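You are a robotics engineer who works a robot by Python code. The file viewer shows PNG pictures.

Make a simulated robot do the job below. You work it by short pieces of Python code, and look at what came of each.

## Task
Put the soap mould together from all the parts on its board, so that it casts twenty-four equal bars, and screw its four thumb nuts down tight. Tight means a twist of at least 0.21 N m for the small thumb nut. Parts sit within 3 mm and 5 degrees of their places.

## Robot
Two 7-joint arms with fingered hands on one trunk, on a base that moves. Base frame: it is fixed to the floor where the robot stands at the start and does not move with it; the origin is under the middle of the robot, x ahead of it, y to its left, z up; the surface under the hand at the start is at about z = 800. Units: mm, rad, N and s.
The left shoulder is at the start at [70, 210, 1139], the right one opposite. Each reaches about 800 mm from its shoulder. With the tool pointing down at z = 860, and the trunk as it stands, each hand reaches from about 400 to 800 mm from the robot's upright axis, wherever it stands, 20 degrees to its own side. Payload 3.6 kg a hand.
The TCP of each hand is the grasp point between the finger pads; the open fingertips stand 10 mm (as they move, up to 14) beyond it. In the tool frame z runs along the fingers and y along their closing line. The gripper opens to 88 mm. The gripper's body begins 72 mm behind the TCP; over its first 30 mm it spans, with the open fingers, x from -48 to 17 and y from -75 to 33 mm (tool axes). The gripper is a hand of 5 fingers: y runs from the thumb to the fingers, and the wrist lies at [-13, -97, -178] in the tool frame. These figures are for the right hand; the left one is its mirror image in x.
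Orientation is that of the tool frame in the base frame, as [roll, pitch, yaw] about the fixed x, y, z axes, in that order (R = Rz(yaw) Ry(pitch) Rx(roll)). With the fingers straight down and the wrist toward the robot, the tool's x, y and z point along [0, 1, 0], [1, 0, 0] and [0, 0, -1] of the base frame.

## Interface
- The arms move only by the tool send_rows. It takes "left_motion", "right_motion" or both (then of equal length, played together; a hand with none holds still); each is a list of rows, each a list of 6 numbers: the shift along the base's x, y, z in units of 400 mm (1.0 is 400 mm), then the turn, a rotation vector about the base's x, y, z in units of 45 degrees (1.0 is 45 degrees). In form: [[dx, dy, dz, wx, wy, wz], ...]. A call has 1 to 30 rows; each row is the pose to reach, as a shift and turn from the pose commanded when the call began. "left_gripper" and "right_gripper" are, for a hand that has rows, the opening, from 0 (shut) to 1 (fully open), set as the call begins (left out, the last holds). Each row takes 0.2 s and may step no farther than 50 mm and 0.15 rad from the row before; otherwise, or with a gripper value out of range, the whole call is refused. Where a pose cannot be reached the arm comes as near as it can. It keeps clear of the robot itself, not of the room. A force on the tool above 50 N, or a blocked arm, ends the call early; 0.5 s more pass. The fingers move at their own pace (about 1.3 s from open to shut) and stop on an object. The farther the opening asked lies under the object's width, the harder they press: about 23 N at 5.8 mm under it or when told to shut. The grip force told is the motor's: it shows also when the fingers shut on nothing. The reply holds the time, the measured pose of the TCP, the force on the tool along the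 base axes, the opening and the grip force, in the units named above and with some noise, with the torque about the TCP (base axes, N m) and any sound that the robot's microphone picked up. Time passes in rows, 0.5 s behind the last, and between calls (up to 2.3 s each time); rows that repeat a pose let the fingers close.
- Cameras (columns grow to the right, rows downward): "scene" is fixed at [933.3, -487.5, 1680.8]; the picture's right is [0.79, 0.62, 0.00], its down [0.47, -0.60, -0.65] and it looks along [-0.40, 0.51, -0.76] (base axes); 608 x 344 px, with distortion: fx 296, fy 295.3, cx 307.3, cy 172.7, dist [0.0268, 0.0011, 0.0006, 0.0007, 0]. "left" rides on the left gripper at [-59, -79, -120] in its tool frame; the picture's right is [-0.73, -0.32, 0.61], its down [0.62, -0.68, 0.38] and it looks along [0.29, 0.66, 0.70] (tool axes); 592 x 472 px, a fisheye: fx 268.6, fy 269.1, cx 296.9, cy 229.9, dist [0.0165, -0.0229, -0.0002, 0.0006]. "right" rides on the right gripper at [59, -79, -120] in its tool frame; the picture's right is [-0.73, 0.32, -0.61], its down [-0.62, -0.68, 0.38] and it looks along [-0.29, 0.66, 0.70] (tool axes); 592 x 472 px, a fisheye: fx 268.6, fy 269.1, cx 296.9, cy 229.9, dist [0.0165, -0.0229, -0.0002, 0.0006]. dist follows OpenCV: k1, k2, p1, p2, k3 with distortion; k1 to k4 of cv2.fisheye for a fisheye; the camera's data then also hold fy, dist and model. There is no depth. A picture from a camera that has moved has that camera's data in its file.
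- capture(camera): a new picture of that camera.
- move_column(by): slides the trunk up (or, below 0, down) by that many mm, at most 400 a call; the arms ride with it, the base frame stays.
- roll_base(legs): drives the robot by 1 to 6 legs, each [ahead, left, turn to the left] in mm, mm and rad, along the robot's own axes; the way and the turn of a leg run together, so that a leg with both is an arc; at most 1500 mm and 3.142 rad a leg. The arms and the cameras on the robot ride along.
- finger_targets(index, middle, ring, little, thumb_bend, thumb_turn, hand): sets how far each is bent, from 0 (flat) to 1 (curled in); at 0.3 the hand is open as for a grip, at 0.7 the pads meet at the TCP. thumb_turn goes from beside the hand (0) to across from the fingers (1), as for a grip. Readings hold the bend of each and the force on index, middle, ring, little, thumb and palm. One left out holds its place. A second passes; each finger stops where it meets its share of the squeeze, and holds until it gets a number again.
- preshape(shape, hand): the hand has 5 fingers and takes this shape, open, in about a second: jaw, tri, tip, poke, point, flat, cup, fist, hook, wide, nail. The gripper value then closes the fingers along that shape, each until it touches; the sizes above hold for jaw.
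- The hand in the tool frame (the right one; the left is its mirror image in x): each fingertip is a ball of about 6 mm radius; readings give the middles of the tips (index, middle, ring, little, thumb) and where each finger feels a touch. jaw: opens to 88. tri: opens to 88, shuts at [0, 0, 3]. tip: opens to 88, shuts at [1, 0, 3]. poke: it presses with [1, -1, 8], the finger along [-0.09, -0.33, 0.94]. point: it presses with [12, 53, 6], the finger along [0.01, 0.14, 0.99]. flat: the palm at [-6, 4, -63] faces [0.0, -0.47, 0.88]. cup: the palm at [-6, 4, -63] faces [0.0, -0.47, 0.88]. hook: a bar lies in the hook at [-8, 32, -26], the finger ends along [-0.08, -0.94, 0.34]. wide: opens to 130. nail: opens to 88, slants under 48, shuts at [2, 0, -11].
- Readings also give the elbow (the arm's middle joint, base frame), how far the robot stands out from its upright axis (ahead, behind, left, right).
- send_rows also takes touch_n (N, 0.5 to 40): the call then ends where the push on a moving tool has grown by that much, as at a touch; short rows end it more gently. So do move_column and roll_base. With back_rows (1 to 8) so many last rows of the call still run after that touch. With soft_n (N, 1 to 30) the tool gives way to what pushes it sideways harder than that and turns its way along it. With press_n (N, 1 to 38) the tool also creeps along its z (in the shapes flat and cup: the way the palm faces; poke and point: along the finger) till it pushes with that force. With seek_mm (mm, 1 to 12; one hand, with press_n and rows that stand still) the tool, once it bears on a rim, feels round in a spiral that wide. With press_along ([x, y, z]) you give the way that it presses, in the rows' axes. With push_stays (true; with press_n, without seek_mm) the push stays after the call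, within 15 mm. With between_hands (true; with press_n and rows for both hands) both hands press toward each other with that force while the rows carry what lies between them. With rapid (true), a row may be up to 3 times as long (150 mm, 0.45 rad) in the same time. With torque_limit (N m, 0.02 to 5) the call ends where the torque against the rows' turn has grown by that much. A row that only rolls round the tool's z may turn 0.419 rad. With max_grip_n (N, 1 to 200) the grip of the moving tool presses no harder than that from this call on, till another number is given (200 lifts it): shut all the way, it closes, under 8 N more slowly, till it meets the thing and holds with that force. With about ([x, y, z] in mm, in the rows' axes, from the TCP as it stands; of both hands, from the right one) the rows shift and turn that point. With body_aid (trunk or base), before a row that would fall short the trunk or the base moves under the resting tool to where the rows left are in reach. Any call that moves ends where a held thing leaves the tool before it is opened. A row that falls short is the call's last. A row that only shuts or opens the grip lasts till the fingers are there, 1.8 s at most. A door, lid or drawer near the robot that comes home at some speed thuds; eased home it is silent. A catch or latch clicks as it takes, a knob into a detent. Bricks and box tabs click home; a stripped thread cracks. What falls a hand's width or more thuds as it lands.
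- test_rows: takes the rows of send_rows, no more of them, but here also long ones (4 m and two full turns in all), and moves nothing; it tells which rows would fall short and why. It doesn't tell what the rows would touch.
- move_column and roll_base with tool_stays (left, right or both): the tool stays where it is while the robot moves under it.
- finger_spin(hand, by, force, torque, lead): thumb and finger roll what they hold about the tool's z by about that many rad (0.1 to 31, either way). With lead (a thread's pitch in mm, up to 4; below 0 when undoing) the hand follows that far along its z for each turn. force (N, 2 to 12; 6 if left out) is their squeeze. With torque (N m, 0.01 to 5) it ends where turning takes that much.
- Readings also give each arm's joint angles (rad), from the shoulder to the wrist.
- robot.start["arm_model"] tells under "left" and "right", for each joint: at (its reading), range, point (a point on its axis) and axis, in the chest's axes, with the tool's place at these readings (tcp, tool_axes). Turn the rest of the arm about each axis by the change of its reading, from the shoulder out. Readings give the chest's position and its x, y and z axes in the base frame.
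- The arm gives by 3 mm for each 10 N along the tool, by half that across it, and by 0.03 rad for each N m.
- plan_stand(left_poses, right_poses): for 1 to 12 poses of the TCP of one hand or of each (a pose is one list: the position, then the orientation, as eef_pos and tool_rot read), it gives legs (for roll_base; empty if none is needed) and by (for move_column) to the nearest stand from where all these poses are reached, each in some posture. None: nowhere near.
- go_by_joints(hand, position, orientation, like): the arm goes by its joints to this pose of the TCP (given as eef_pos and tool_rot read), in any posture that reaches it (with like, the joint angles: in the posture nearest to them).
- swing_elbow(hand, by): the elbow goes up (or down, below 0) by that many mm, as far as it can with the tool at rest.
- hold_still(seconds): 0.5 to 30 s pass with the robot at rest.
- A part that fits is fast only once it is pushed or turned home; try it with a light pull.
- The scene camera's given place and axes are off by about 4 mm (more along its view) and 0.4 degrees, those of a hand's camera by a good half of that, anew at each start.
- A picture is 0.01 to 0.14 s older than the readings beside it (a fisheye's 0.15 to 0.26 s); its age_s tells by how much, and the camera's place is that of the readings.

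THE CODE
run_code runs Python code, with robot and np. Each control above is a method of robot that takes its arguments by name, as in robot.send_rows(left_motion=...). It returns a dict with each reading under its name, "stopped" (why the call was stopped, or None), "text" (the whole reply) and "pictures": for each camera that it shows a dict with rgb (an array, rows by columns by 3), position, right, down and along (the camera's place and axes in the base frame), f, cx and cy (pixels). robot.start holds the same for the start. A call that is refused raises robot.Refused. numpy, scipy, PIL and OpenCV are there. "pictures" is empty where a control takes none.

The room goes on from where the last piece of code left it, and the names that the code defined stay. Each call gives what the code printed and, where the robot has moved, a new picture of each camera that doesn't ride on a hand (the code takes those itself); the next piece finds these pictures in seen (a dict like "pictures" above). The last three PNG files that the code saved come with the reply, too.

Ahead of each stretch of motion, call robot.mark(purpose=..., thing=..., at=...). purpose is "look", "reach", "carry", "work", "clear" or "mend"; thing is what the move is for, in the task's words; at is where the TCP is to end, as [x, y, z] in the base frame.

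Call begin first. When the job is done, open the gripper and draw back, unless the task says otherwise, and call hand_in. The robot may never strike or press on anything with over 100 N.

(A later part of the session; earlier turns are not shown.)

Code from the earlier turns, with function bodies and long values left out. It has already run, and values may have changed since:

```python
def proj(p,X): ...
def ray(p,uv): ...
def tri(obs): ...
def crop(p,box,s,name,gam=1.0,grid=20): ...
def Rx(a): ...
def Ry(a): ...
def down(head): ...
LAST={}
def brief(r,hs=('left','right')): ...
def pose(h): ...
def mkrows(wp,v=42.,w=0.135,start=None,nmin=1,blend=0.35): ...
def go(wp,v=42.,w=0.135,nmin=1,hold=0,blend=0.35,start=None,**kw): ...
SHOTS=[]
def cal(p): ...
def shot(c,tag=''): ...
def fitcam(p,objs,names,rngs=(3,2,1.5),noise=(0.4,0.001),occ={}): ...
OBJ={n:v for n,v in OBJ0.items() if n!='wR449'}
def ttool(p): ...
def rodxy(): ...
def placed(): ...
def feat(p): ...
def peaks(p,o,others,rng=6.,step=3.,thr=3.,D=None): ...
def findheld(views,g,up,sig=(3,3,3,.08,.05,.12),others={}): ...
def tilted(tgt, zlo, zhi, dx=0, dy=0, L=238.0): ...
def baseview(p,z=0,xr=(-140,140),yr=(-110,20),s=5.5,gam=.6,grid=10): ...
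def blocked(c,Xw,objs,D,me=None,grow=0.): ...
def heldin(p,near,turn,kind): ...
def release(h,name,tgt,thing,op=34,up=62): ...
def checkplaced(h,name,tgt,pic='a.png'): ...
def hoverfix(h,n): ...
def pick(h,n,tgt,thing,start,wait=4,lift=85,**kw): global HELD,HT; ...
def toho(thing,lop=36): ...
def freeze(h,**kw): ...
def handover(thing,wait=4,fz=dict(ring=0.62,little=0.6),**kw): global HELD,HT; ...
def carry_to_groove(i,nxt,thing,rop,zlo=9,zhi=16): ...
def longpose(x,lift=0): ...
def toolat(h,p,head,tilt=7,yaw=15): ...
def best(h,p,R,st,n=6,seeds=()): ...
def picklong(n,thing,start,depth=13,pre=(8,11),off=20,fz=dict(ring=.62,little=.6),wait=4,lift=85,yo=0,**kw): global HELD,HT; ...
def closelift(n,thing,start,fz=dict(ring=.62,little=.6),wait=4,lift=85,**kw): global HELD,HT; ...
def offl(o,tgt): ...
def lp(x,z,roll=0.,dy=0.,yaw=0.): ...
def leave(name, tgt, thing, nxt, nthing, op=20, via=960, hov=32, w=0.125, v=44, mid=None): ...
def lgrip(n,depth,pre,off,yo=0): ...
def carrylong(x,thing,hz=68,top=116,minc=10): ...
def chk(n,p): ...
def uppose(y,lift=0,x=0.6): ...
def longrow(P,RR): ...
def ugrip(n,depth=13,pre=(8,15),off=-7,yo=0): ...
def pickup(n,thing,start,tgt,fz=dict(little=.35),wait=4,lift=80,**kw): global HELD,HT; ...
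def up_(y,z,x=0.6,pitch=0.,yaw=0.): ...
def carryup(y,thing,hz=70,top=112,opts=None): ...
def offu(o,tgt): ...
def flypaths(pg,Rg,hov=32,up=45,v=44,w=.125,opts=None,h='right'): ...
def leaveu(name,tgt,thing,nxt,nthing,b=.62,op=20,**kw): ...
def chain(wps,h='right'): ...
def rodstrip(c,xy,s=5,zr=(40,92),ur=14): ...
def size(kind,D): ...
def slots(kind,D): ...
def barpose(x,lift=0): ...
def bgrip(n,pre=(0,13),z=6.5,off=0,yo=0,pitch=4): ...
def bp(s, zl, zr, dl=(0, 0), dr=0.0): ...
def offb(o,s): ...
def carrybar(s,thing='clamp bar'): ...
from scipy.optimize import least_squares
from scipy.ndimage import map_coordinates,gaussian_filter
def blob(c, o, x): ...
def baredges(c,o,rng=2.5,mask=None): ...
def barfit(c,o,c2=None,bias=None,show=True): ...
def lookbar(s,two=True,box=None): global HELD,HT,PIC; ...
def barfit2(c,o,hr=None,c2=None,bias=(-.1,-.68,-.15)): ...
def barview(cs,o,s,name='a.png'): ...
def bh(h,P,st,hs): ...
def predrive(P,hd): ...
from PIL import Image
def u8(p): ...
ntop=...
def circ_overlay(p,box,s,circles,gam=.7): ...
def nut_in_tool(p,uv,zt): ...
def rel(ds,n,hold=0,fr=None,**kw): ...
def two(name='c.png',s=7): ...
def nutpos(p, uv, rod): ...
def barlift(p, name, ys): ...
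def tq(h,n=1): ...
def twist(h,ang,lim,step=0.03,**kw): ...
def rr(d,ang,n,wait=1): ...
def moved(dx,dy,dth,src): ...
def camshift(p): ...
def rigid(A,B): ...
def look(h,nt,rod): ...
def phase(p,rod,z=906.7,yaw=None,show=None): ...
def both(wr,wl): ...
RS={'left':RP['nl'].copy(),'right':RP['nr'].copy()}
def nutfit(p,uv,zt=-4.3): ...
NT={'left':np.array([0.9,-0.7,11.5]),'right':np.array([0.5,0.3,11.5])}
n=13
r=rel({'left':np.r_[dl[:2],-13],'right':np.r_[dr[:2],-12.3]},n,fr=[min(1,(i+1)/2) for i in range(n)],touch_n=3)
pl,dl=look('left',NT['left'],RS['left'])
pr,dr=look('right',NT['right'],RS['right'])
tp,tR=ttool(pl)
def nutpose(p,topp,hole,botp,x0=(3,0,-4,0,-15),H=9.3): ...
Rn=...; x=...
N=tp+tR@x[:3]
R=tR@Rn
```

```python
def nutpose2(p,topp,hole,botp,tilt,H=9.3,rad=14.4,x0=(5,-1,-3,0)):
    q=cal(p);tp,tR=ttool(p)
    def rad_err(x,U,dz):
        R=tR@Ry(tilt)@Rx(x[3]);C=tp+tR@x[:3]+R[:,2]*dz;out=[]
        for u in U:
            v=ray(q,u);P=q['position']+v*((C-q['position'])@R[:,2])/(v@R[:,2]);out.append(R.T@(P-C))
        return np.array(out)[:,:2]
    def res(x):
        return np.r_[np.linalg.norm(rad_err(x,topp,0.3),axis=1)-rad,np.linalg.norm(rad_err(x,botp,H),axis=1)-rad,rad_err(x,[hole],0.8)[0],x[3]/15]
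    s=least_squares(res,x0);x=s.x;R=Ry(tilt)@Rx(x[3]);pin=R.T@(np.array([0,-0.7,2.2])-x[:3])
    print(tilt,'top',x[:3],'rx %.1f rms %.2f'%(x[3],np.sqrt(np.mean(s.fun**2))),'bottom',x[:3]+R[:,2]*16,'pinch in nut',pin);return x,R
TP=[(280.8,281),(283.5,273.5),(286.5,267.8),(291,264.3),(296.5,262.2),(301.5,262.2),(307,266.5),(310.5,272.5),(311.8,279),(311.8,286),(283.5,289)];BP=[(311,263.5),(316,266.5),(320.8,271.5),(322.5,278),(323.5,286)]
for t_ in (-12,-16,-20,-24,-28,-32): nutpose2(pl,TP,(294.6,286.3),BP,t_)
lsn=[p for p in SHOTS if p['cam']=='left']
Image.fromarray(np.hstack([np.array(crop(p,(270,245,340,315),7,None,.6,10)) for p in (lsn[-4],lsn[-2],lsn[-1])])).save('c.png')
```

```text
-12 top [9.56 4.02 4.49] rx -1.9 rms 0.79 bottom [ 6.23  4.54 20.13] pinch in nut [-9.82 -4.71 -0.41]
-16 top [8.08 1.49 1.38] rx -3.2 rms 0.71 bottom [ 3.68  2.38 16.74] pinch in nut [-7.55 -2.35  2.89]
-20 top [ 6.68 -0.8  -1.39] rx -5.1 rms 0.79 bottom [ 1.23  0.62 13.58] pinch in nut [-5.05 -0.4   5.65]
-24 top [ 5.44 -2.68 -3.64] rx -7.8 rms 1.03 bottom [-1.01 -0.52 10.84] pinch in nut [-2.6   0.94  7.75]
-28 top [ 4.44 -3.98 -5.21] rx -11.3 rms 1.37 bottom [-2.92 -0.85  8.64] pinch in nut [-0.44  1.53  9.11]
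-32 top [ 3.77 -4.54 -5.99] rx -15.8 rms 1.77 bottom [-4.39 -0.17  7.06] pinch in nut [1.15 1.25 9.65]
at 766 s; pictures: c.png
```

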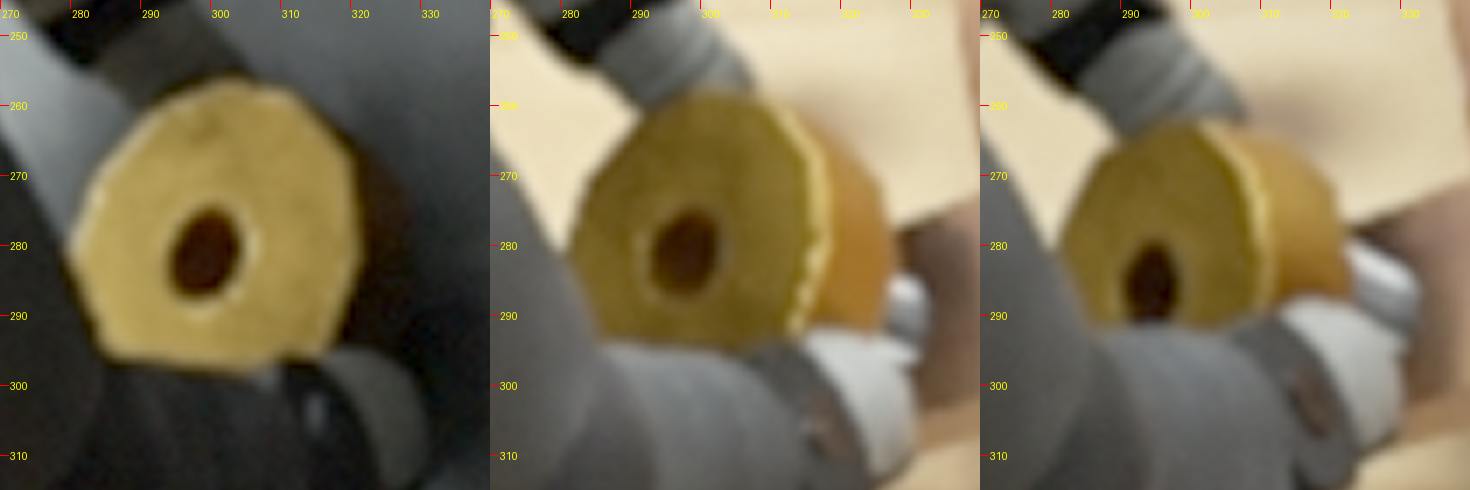

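```python
robot.mark(purpose='mend',thing='thumb nut',at=[334,720,909])
tR=ttool(pl)[1];d=tR@np.array([-3.0,-0.3,1.3]);print(d)
r=rel({'left':d},5,fr=[.2,.4,.6,.8,1],touch_n=4,hold=1);print(r.get('left_touch'),r['left_fingertips'])
pl,dl=look('left',np.array([0,0,11.5]),RS['left']);print(ttool(pl)[1].T@dl)
crop(pl,(265,245,345,315),10,'c.png',.6,10)
```

```text
[ 1.78 -2.43 -1.31]
t 768.0 stopped: None
  left [333.9 721.  914.9] [-3.139 -0.001  2.305] F [-0.8, 0.3, 3.0] T [0.03, -0.01, -0.02] w 20.9 grip 10.1 [6.8, 0.0, 0.0, 0.0, 7.5, 0.2]
  | left joints allow a turn about the tool's z of: [2.094, -0.175]
[[0.0, 11.9, 1.8], None, None, None, [1.5, -12.9, 2.0]] [[0.3, 13.1, 2.2], [6.7, -2.0, -48.8], [21.3, -4.0, -55.4], [30.4, -4.6, -58.6], [-0.3, -16.1, 1.4]]
cam [ 0.36 -0.16 -0.33  0.12 -0.17 -0.01] sd [0.16 0.14 0.13 0.04 0.04 0.03] n 1055 mad 0.22
left tool [333.45 720.5  914.23] read [333.9 721.  914.9] nut bottom [333.42 720.53 902.73] to rod [-2.58  2.23  0.3 ] tilt [-0.16  0.12]
[ 3.38 -0.43 -0.29]
at 768 s; pictures: scene, c.png
```

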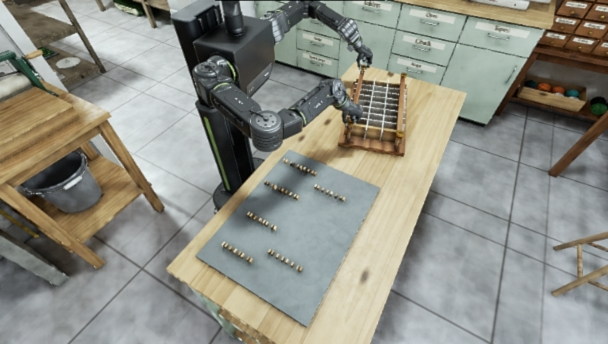

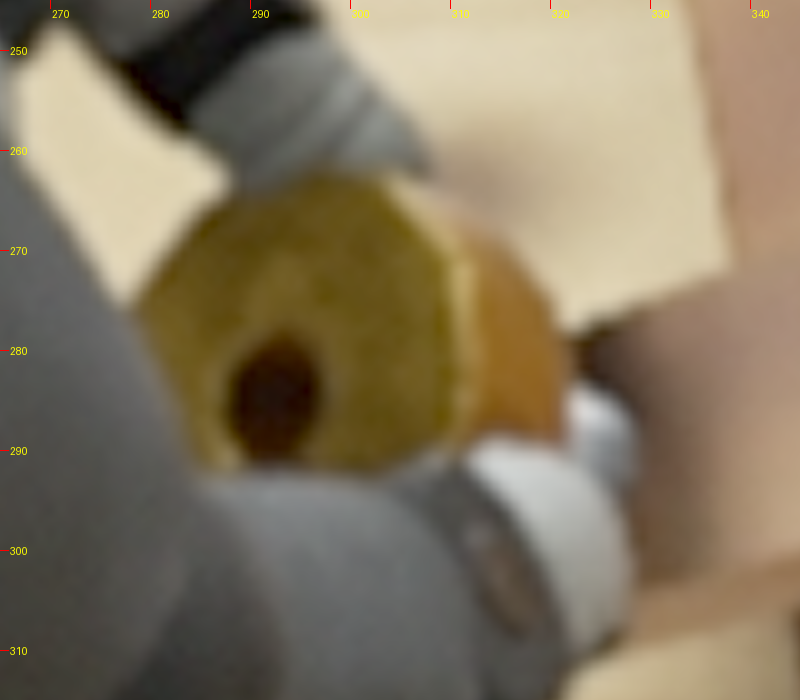

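```python
TP=[(278.3,275.5),(282,269.5),(287,264.5),(296,262.2),(303.5,262.3),(308.5,266),(312,271.5),(312.7,280),(312,287)];BP=[(311,264.5),(316.5,268.5),(320,274),(321.8,281),(321.7,287)]
for t_ in (-4,-8,-12): nutpose2(pl,TP,(292.5,284.8),BP,t_,H=10)
tR=ttool(pl)[1];d=tR@np.array([-2.2,0,0.6]);print(d)
r=rel({'left':d},4,fr=[.25,.5,.75,1],touch_n=5,hold=1);print(r.get('left_touch'),r['left_fingertips'])
pl,dl=look('left',np.array([0,0,11.5]),RS['left']);print(ttool(pl)[1].T@dl)
crop(pl,(265,245,345,315),10,'c.png',.6,10)
```

```text
-4 top [ 7.52  0.76 -2.31] rx -1.4 rms 0.40 bottom [ 6.41  1.15 13.65] pinch in nut [-7.19 -1.58  4.98]
-8 top [ 7.46  0.38 -2.38] rx -3.9 rms 0.60 bottom [ 5.23  1.45 13.43] pinch in nut [-6.75 -1.45  5.49]
-12 top [ 7.63  0.53 -1.75] rx -7.1 rms 0.88 bottom [ 4.33  2.5  13.78] pinch in nut [-6.64 -1.89  5.25]
[ 1.47 -1.63 -0.61]
t 769.1 stopped: None
  left [333.6 719.  914.9] [-3.139 -0.003  2.305] F [-0.6, 1.3, 3.2] T [0.0, 0.01, -0.01] w 20.9 grip 10.1 [7.2, 0.0, 0.1, 0.1, 6.4, 0.0]
  | left joints allow a turn about the tool's z of: [2.094, -0.175]
[[0.4, 12.1, 2.8], None, None, None, [0.8, -11.8, 1.2]] [[0.3, 13.1, 2.2], [6.7, -2.0, -48.8], [21.3, -4.0, -55.4], [30.4, -4.6, -58.6], [-0.4, -15.2, 2.0]]
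cam [ 1.88  0.11 -0.33  0.07 -0.14  0.03] sd [0.16 0.14 0.13 0.04 0.04 0.03] n 1063 mad 0.21
left tool [334.48 718.88 913.53] read [333.6 719.  914.9] nut bottom [334.45 718.91 902.03] to rod [-3.62  3.85  1.  ] tilt [-0.15  0.14]
[ 5.28 -0.11 -0.98]
at 769 s; pictures: scene, c.png
```

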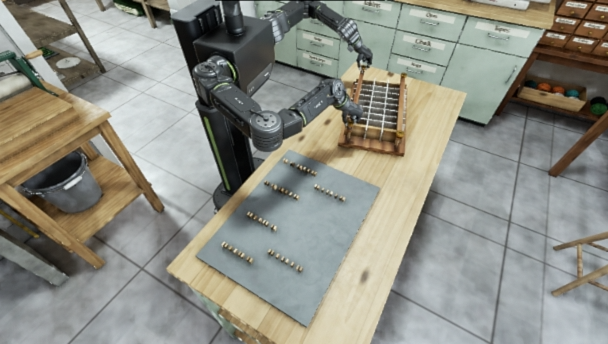

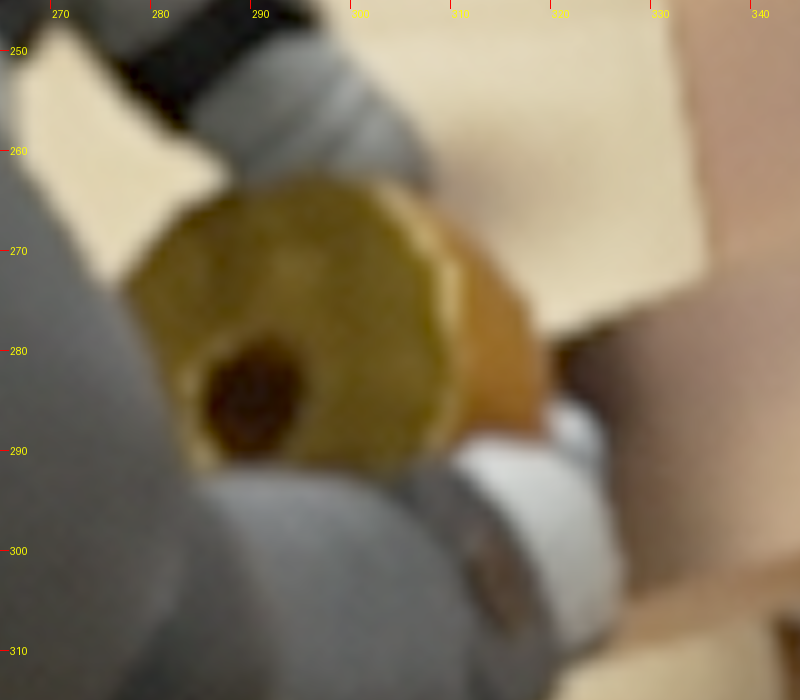

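```python
def autopts(p,C,R,rad,angs,w=2.0):
    q=cal(p);g=gaussian_filter(p['rgb'],(.5,.5,0));out=[]
    for a in np.radians(angs):
        rr_=rad+np.arange(-w,w,.05);uv=proj(q,C+np.outer(rr_*np.cos(a),R[:,0])+np.outer(rr_*np.sin(a),R[:,1]))
        I=np.stack([map_coordinates(g[...,k],[uv[:,1],uv[:,0]],order=3) for k in range(3)],-1);G=np.linalg.norm(np.gradient(I,axis=0),axis=1);out.append(uv[G.argmax()])
    return out
TP=[(277.3,273.5),(280,269.5),(283.5,266),(289,263.7),(295,262.3),(302.5,262.7),(307.5,266),(311,271.5),(311.8,280),(311,287)];BP=[(311,266),(315,270.5),(318,275.5),(319.5,281),(319.5,286.5)]
for t_ in (8,4,0,-4,-8): x,Rn=nutpose2(pl,TP,(290.3,284.8),BP,t_,H=10)
# the same fit on the flat nut on the board, as a check of its bias
p=lsn[-4];print('flat ref')
for t_ in (4,0,-4): nutpose2(p,[(279.8,281),(283,270.5),(287.5,264),(293,259.3),(302,256.5),(311,258),(317,263.5),(320.5,270),(321.7,281),(319.5,290)],(299.3,281.0),[(325,268),(328,274),(329.3,283)],t_,H=10)
print(nutpos(pl,(290.3,284.8),RS['left']))
```

```text
8 top [ 9.15  3.25 -0.7 ] rx 1.7 rms 0.58 bottom [11.37  2.78 15.14] pinch in nut [-9.46 -3.91  1.71]
4 top [ 8.84  2.22 -1.76] rx 0.6 rms 0.45 bottom [ 9.95  2.05 14.2 ] pinch in nut [-9.09 -2.89  3.37]
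0 top [ 8.76  1.62 -2.15] rx -1.3 rms 0.50 bottom [ 8.76  1.97 13.85] pinch in nut [-8.76 -2.41  4.29]
-4 top [ 8.94  1.53 -1.78] rx -3.9 rms 0.68 bottom [ 7.82  2.61 14.15] pinch in nut [-8.64 -2.53  4.43]
-8 top [ 9.36  1.98 -0.7 ] rx -7.2 rms 0.92 bottom [ 7.15  4.   15.02] pinch in nut [-8.87 -3.18  3.8 ]
flat ref
4 top [ 1.9  -0.56 -3.31] rx -4.4 rms 0.21 bottom [ 3.01  0.68 12.61] pinch in nut [-2.28 -0.56  5.33]
0 top [ 1.62 -1.37 -4.21] rx -6.0 rms 0.26 bottom [ 1.62  0.31 11.7 ] pinch in nut [-1.62 -0.01  6.45]
-4 top [ 1.36 -2.04 -4.91] rx -8.1 rms 0.46 bottom [ 0.26  0.22 10.89] pinch in nut [-0.86  0.31  7.31]
(np.float64(919.9307147007944), array([-1.83,  0.26]))
at 769 s; pictures: none, as the robot has not moved
```

```python
def holec(p,uv0,r=9):
    g=gaussian_filter(p['rgb'][...,1],.5);u0,v0=uv0
    for it in range(3):
        yy,xx=np.mgrid[int(v0)-r:int(v0)+r+2,int(u0)-r:int(u0)+r+2];I=g[yy,xx];m=np.hypot(xx-u0,(yy-v0)/1.15)<7.5
        lo=I[m].min();hi=np.percentile(I[m],85);w=np.clip((lo+.6*(hi-lo)-I)/(.3*(hi-lo)),0,1)*m
        u0,v0=(w*xx).sum()/w.sum(),(w*yy).sum()/w.sum()
    return np.array([u0,v0]),np.sqrt((w*(xx-u0)**2).sum()/w.sum())*4,w.sum()
print([holec(p,uv) for p,uv in ((lsn[-4],(299,281)),(lsn[-2],(298,281)),(pl,(290,285)))])
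def xoff(p,uv,rod):
    z,e=nutpos(p,uv,rod);tR=ttool(p)[1];e=tR[:2,:2].T@e;return (e@e)/e[0] if abs(e[0])>1e-6 else 0,z
print(xoff(pl,holec(pl,(290,285))[0],RS['left']))
tR=ttool(pl)[1];f=lambda x,z:[float(v) for v in np.r_[tR@np.array([x,0,z])/400,0,0,0]]
r=robot.send_rows(left_motion=[f(0,-1.5),f(-0.5,-2.6),f(-2.0,-2.6),f(-2.0,-1.6),f(-2.0,-1.6)],max_grip_n=12);brief(r,['left']);print(r.get('left_touch'))
pl,dl=look('left',np.array([0,0,11.5]),RS['left']);print(ttool(pl)[1].T@dl)
hc=holec(pl,(290,285));print(hc,xoff(pl,hc[0],RS['left']))
crop(pl,(265,245,345,315),10,'c.png',.6,10)
```

```text
[(array([299.28, 281.4 ]), np.float64(10.402597822327916), np.float32(102.10516)), (array([298.07, 281.11]), np.float64(9.367580487336804), np.float32(85.26967)), (array([290.58, 284.92]), np.float64(10.149141583399306), np.float32(92.665665))]
(np.float64(2.41733494916024), np.float64(919.67323703274))
t 770.7 stopped: stopped in row 5 (left hand): the held thing left the tool; the commanded pose is now the measured one
  left [336.7 718.2 917. ] [-3.137 -0.003  2.305] F [-0.8, 0.2, 0.2] T [-0.01, -0.03, -0.01] w 2.7 grip 0.0 [0.0, 0.1, 0.0, 0.1, 0.1, 0.0]
  | left joints allow a turn about the tool's z of: [2.094, -0.175]
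  | heard: thud
  | stopped in row 5 (left hand): the held thing left the tool; the commanded pose is now the measured one
None
cam [ 3.95  0.93  0.84  0.03 -0.1   0.08] sd [0.16 0.14 0.12 0.04 0.04 0.03] n 1085 mad 0.23
left tool [336.56 717.27 914.35] read [336.7 718.2 917. ] nut bottom [336.54 717.3  902.85] to rod [-5.7   5.46  0.18] tilt [-0.11  0.13]
[ 7.87 -0.58 -0.16]
(array([286.96, 293.53]), np.float64(12.064504681892112), np.float32(87.34616)) (np.float64(6.82802276924398), np.float64(919.6173329199821))
at 771 s; pictures: scene, c.png
```

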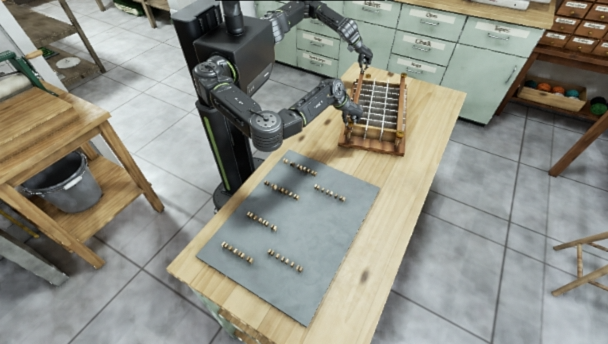

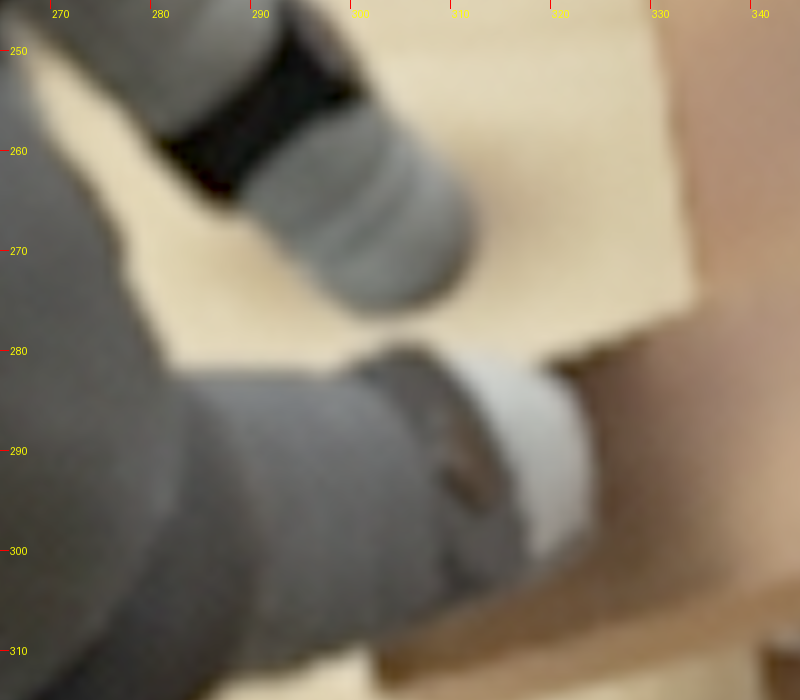

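```python
r=robot.hold_still(seconds=2);brief(r)
pl=shot('left');pr=shot('right');ps=shot('scene')
crop(pl,(0,0,592,472),2,'l.png',.8,50);crop(ps,(220,0,480,260),4.5,'s.png',.8);crop(pr,(0,0,592,472),2,'r.png',.8,50)
```

```text
t 772.8 stopped: None
  left [336.7 718.2 917. ] [-3.137 -0.003  2.305] F [0.8, -0.6, -0.8] T [-0.02, 0.0, -0.02] w 0.1 grip 11.1 [0.0, 0.0, 0.0, 0.0, 0.1, 0.0]
  right [507.7 337.3 916.9] [-3.139  0.003  2.48 ] F [0.0, 0.8, -1.3] T [0.01, -0.01, 0.0] w 21.4 grip 9.7 [7.9, 0.0, 0.0, 0.0, 8.0, 0.1]
at 773 s; pictures: scene, l.png, s.png, r.png
```

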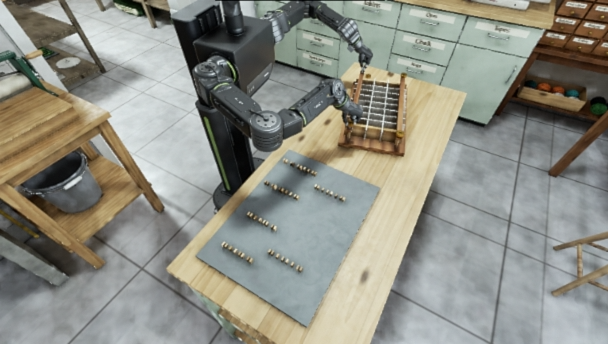

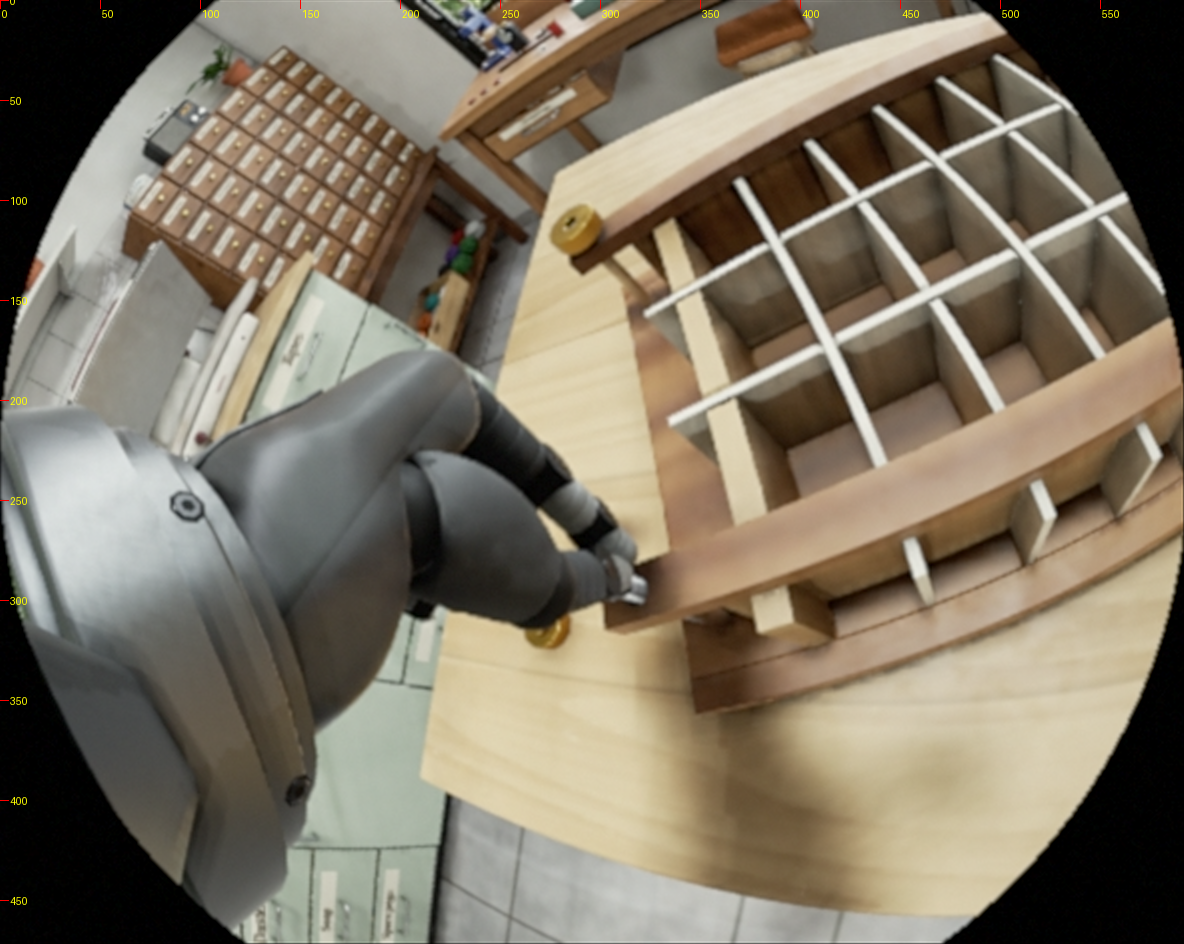

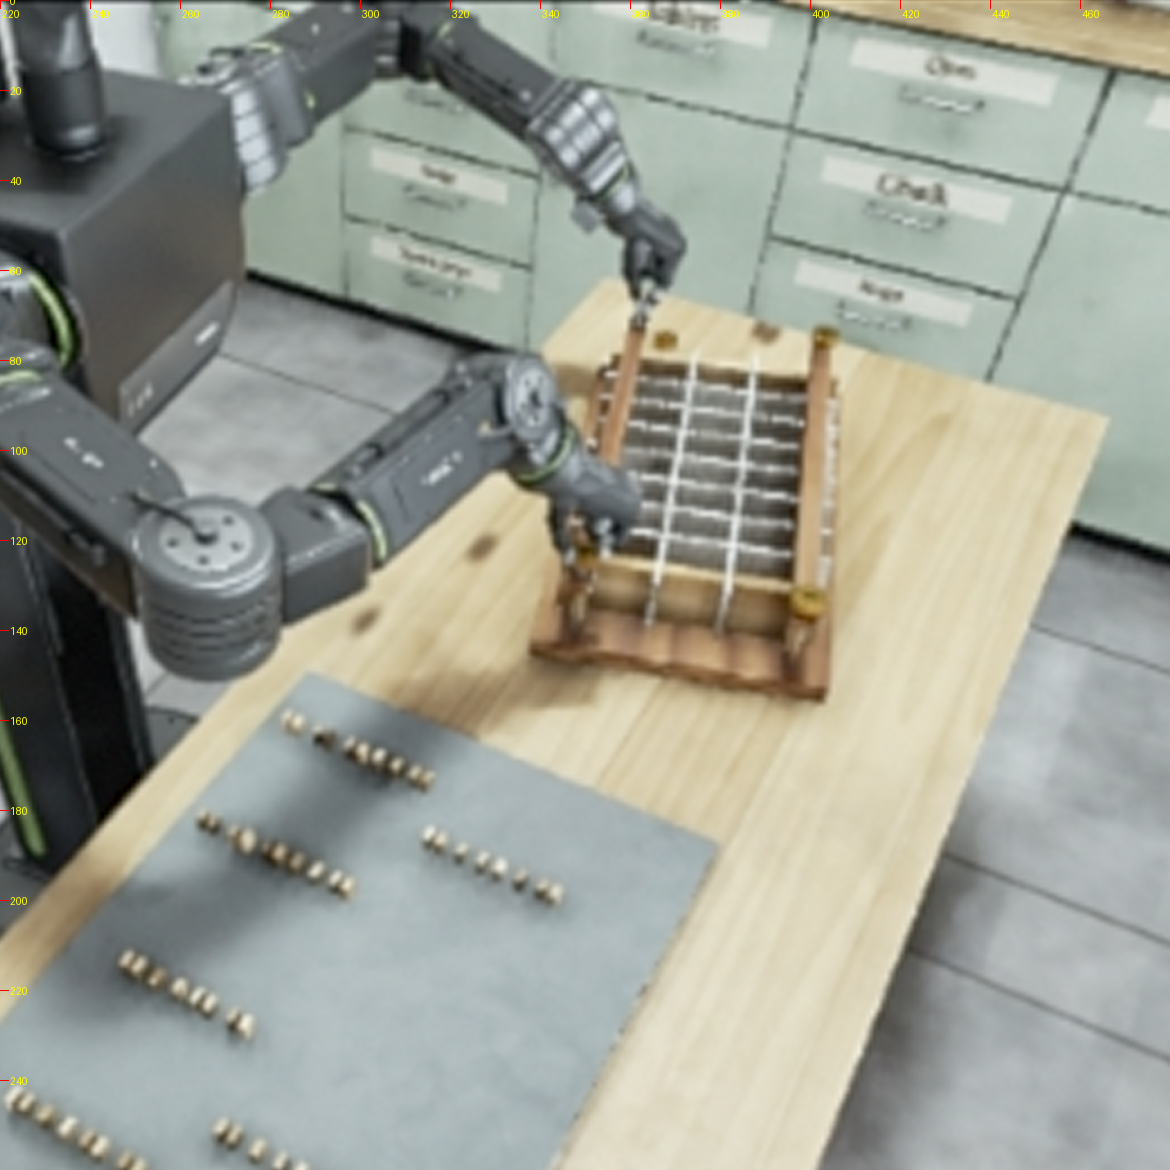

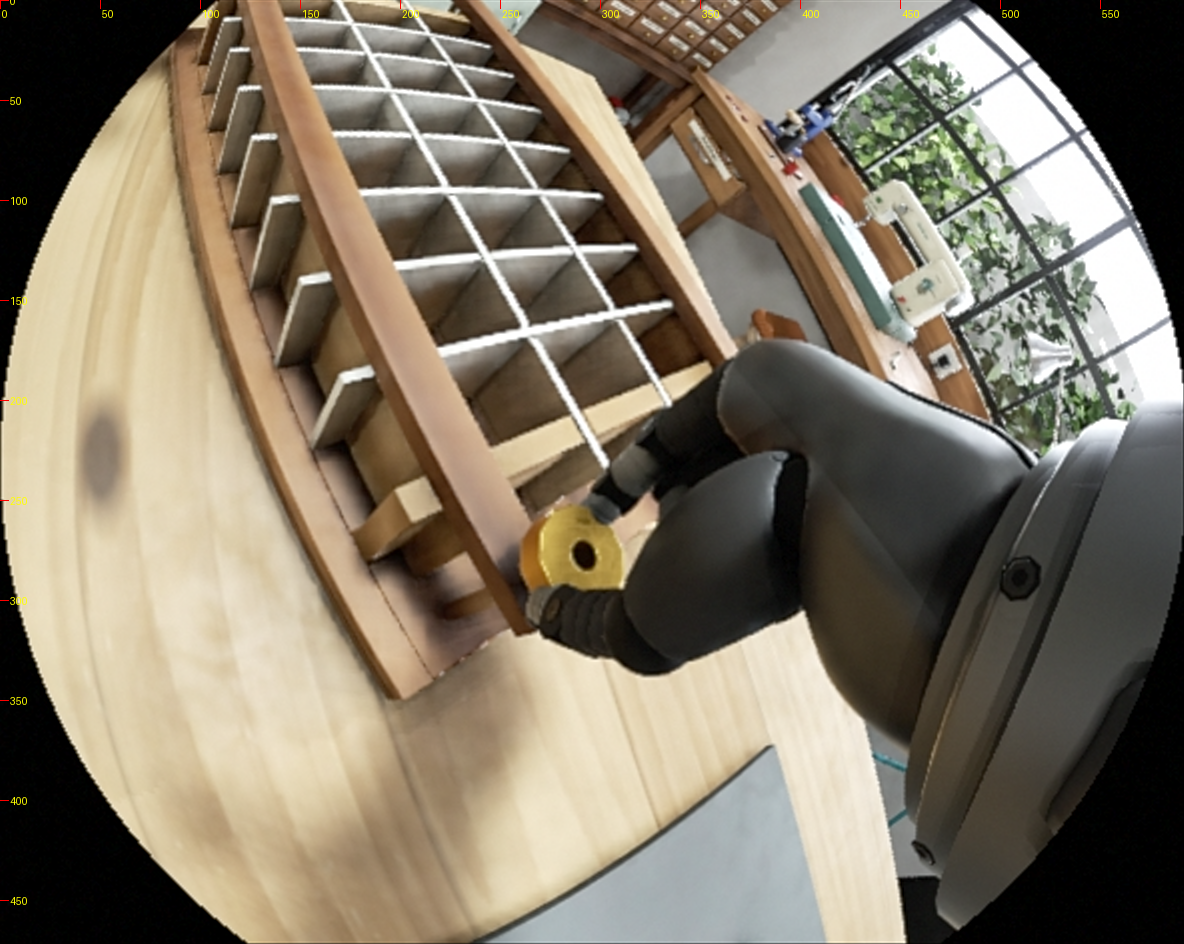

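```python
fitcam(pl,OBJ,placed(),noise=(1.5,.002));fitcam(pr,OBJ,placed(),noise=(1.5,.002))
rs=[p for p in SHOTS if p['cam']=='right']
Image.fromarray(np.hstack([np.array(crop(p,(250,240,325,315),6.5,None,.7,10)) for p in (rs[-4],rs[-2],rs[-1])])).save('c.png')
crop(pl,(250,295,300,335),16,'l.png',.7,10)
print(r.get('right_touch'),r['right_fingertips'])
tp,tR=ttool(pr);print('rod in tool',tR.T@(RS['right']-tp))
hc=holec(pr,(292,277));print(hc,xoff(pr,hc[0],RS['right']),nut_in_tool(pr,hc[0],-4.3))
print(tri([(cal(pl),(273.5,313)),(cal(ps),(368,75.5))]) if True else 0)
```

```text
cam [ 3.79  0.87  0.8   0.03 -0.1   0.07] sd [0.16 0.14 0.12 0.04 0.04 0.03] n 1091 mad 0.23
cam [-2.57  1.11 -2.   -0.05  0.29  0.15] sd [0.13 0.13 0.15 0.03 0.03 0.02] n 1619 mad 0.19
[[0.1, 13.6, 2.3], None, None, None, [0.3, -15.1, 2.2]] [[0.8, 13.4, 1.4], [-6.8, -1.5, -49.4], [-21.6, -3.6, -55.6], [-30.8, -4.1, -60.5], [0.5, -16.0, 2.0]]
rod in tool [-0.55 -0.11 11.5 ]
(array([291.99, 277.44]), np.float64(11.154141639918455), np.float32(123.15774)) (np.float64(0.7977756594956489), np.float64(917.372615837842)) [ 0.59 -0.71 -4.3 ]
(array([310.64, 835.83, 811.08]), [array([-1.42, -1.47]), array([-0.38,  0.27])])
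at 773 s; pictures: c.png, l.png
```

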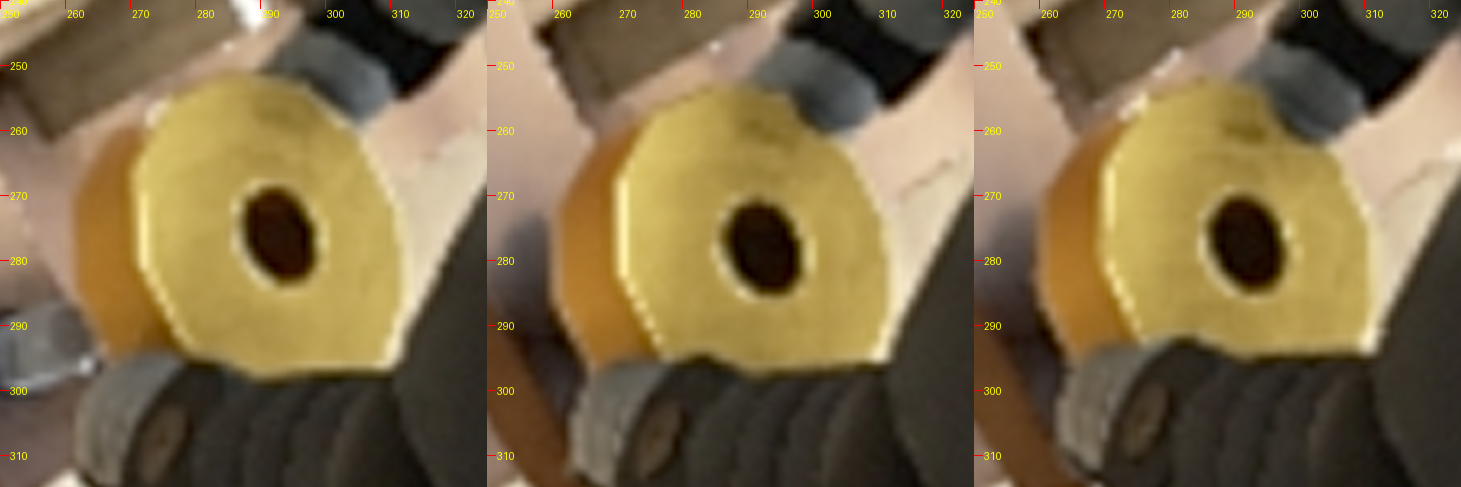

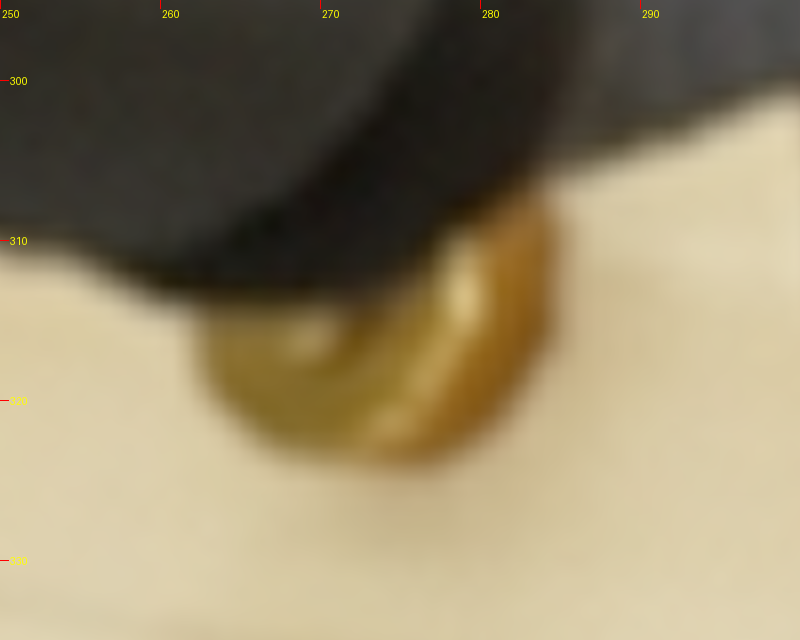

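```python
robot.mark(purpose='carry',thing='thumb nut',at=[505.6,336.6,907.5])
n=10
r=rel({'right':np.array([0.5,-0.4,-9.])},n,fr=[min(1,(i+1)/2) for i in range(n)],touch_n=3,max_grip_n=8)
print(r.get('right_touch'),r['right_fingertips'])
pr,dr=look('right',np.array([0,0,11.5]),RS['right']);print(ttool(pr)[1].T@dr)
hc=holec(pr,(292,277));print(hc,xoff(pr,hc[0],RS['right']))
crop(pr,(250,240,325,315),10,'c.png',.7,10)
```

```text
t 775.5 stopped: stopped in row 10 (right hand): the force on the tool changed by as much as was asked; the commanded pose now lies on the row's line, as far along as the tool got
  right [508.  337.7 908.4] [-3.14   0.003  2.48 ] F [-0.9, 0.0, 0.0] T [-0.01, -0.01, -0.02] w 19.4 grip 7.5 [6.3, 0.1, 0.0, 0.0, 7.0, 0.0]
  | right joints allow a turn about the tool's z of: [1.92, -1.745]
  | stopped in row 10 (right hand): the force on the tool changed by as much as was asked; the commanded pose now lies on the row's line, as far along as the tool got
[[-0.4, 13.4, 2.9], None, None, None, [-0.1, -15.1, 1.5]] [[-0.4, 12.6, 3.4], [-6.8, -1.5, -49.4], [-21.6, -3.6, -55.6], [-30.8, -4.1, -60.5], [0.5, -16.0, 2.0]]
cam [-2.52  1.21 -1.75 -0.11  0.2   0.04] sd [0.17 0.14 0.19 0.04 0.04 0.02] n 1427 mad 0.24
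right tool [506.33 336.86 907.65] read [508.  337.7 908.4] nut bottom [506.38 336.84 896.15] to rod [-0.75 -0.27  6.86] tilt [ 0.22 -0.12]
[ 0.4  -0.67 -6.86]
(array([292.42, 278.23]), np.float64(11.293811766522461), np.float32(124.494064)) (np.float64(-0.41369369889018776), np.float64(911.822049071287))
at 776 s; pictures: scene, c.png
```

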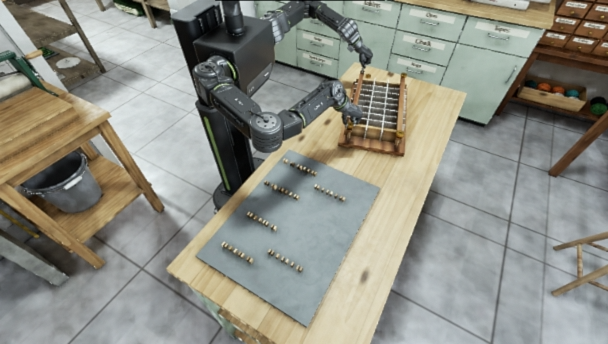

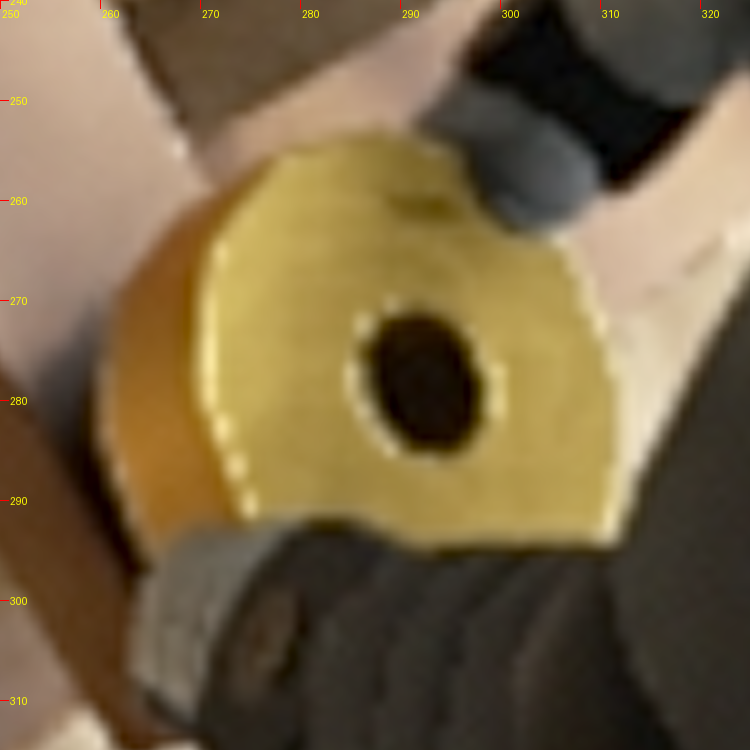

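```python
robot.mark(purpose='work',thing='thumb nut',at=[505.6,336.6,903.5])
r=robot.finger_spin(hand='right',by=16,force=6,torque=0.1,lead=1.5);brief(r,['right']);print(r['right_fingertips'])
pr,dr=look('right',np.array([0,0,11.5]),RS['right']);print(ttool(pr)[1].T@dr)
hc=holec(pr,(293,277));print(hc,xoff(pr,hc[0],RS['right']))
crop(pr,(250,240,325,315),10,'c.png',.7,10)
```

```text
t 823.2 stopped: None
  right [507.8 337.1 904.8] [-3.139  0.003  2.48 ] F [-0.5, -0.5, -0.2] T [0.05, 0.01, -0.01] w 28.1 grip 0.0 [0.2, 0.0, 0.1, 0.1, 0.6, 0.1]
  | fingers rolled: 16.057
  | strokes: 24
[[6.2, 17.3, 3.0], [-7.2, -2.4, -42.9], [-22.3, -3.7, -49.5], [-30.4, -4.9, -54.9], [-5.8, -20.0, 2.2]]
cam [-3.28  1.42 -1.4  -0.05  0.38  0.26] sd [0.13 0.13 0.15 0.03 0.03 0.02] n 1523 mad 0.26
right tool [505.56 336.39 903.89] read [507.8 337.1 904.8] nut bottom [505.62 336.36 892.39] to rod [-0.    0.21 10.62] tilt [ 0.3  -0.15]
[  0.07   0.18 -10.62]
(array([292.65, 278.03]), np.float64(11.3474823835912), np.float32(124.02113)) (np.float64(-0.6743023041644627), np.float64(907.2763610173436))
at 823 s; pictures: scene, c.png
```

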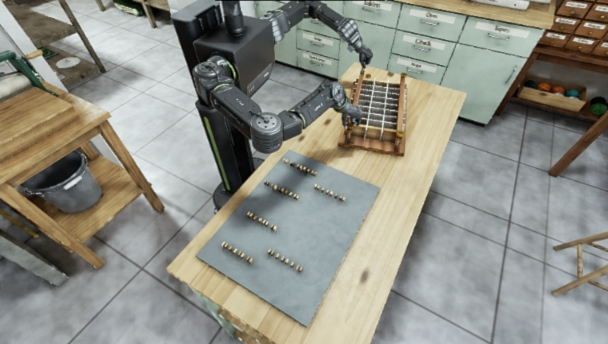

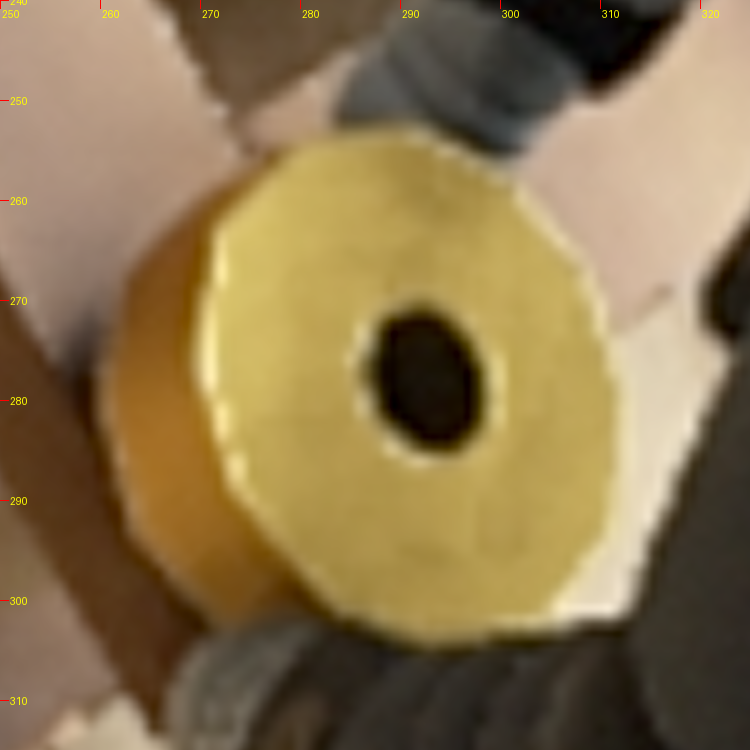

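```python
p2,R2=pose('left');PN=np.array([310.6,835.8])
for hl in (30,25,20,35):
    wp={'left':[(p2+[0,0,14],R2),(np.array([322,790,925.]),down(hl+4)),(np.r_[PN,890],down(hl)),(np.r_[PN,845],down(hl))]}
    rows=mkrows(wp,v=32,blend=.3);t=robot.test_rows(**rows)['text'];c=chain([(np.r_[PN,930],down(hl)),(np.r_[PN,811],down(hl))],'left');print(hl,t[:30],c[:200])
    if 'every row is in reach' in t and 'every row is in reach' in c: break
print(np.array(rows['left_motion'])[:,:3]*400+p2)
robot.mark(purpose='mend',thing='fallen thumb nut',at=[310.6,835.8,812])
r=go(wp,v=32,blend=.3,hold=2,left_gripper=46/88)
pl=shot('left');tl=ttool(pl)[0];print(tl)
crop(pl,(0,0,592,472),2,'l.png',.8,50);crop(pl,(290,250,370,330),11,'c.png',.7,10)
Image.fromarray(ntop(pl,815.5,tl)).save('tops.png')
```

```text
30 every row is in reach
left fin every row is in reach
[[336.6  718.2  926.89]
 [331.26 744.46 928.87]
 [325.43 773.14 926.42]
 [319.49 800.03 917.1 ]
 [313.78 823.03 899.76]
 [310.6  835.8  875.12]
 [310.6  835.8  852.53]
 [310.6  835.8  845.  ]]
t 825.5 stopped: None
  left [310.6 835.1 844.4] [-3.14   0.004  2.099] F [0.7, -0.3, -0.1] T [0.01, -0.03, -0.01] w 45.3 grip 0.1 [0.0, 0.1, 0.0, 0.1, 0.0, 0.0]
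  | left joints allow a turn about the tool's z of: [1.571, -1.396]
[309.84 835.24 842.9 ]
at 825 s; pictures: scene, l.png, c.png, tops.png
```

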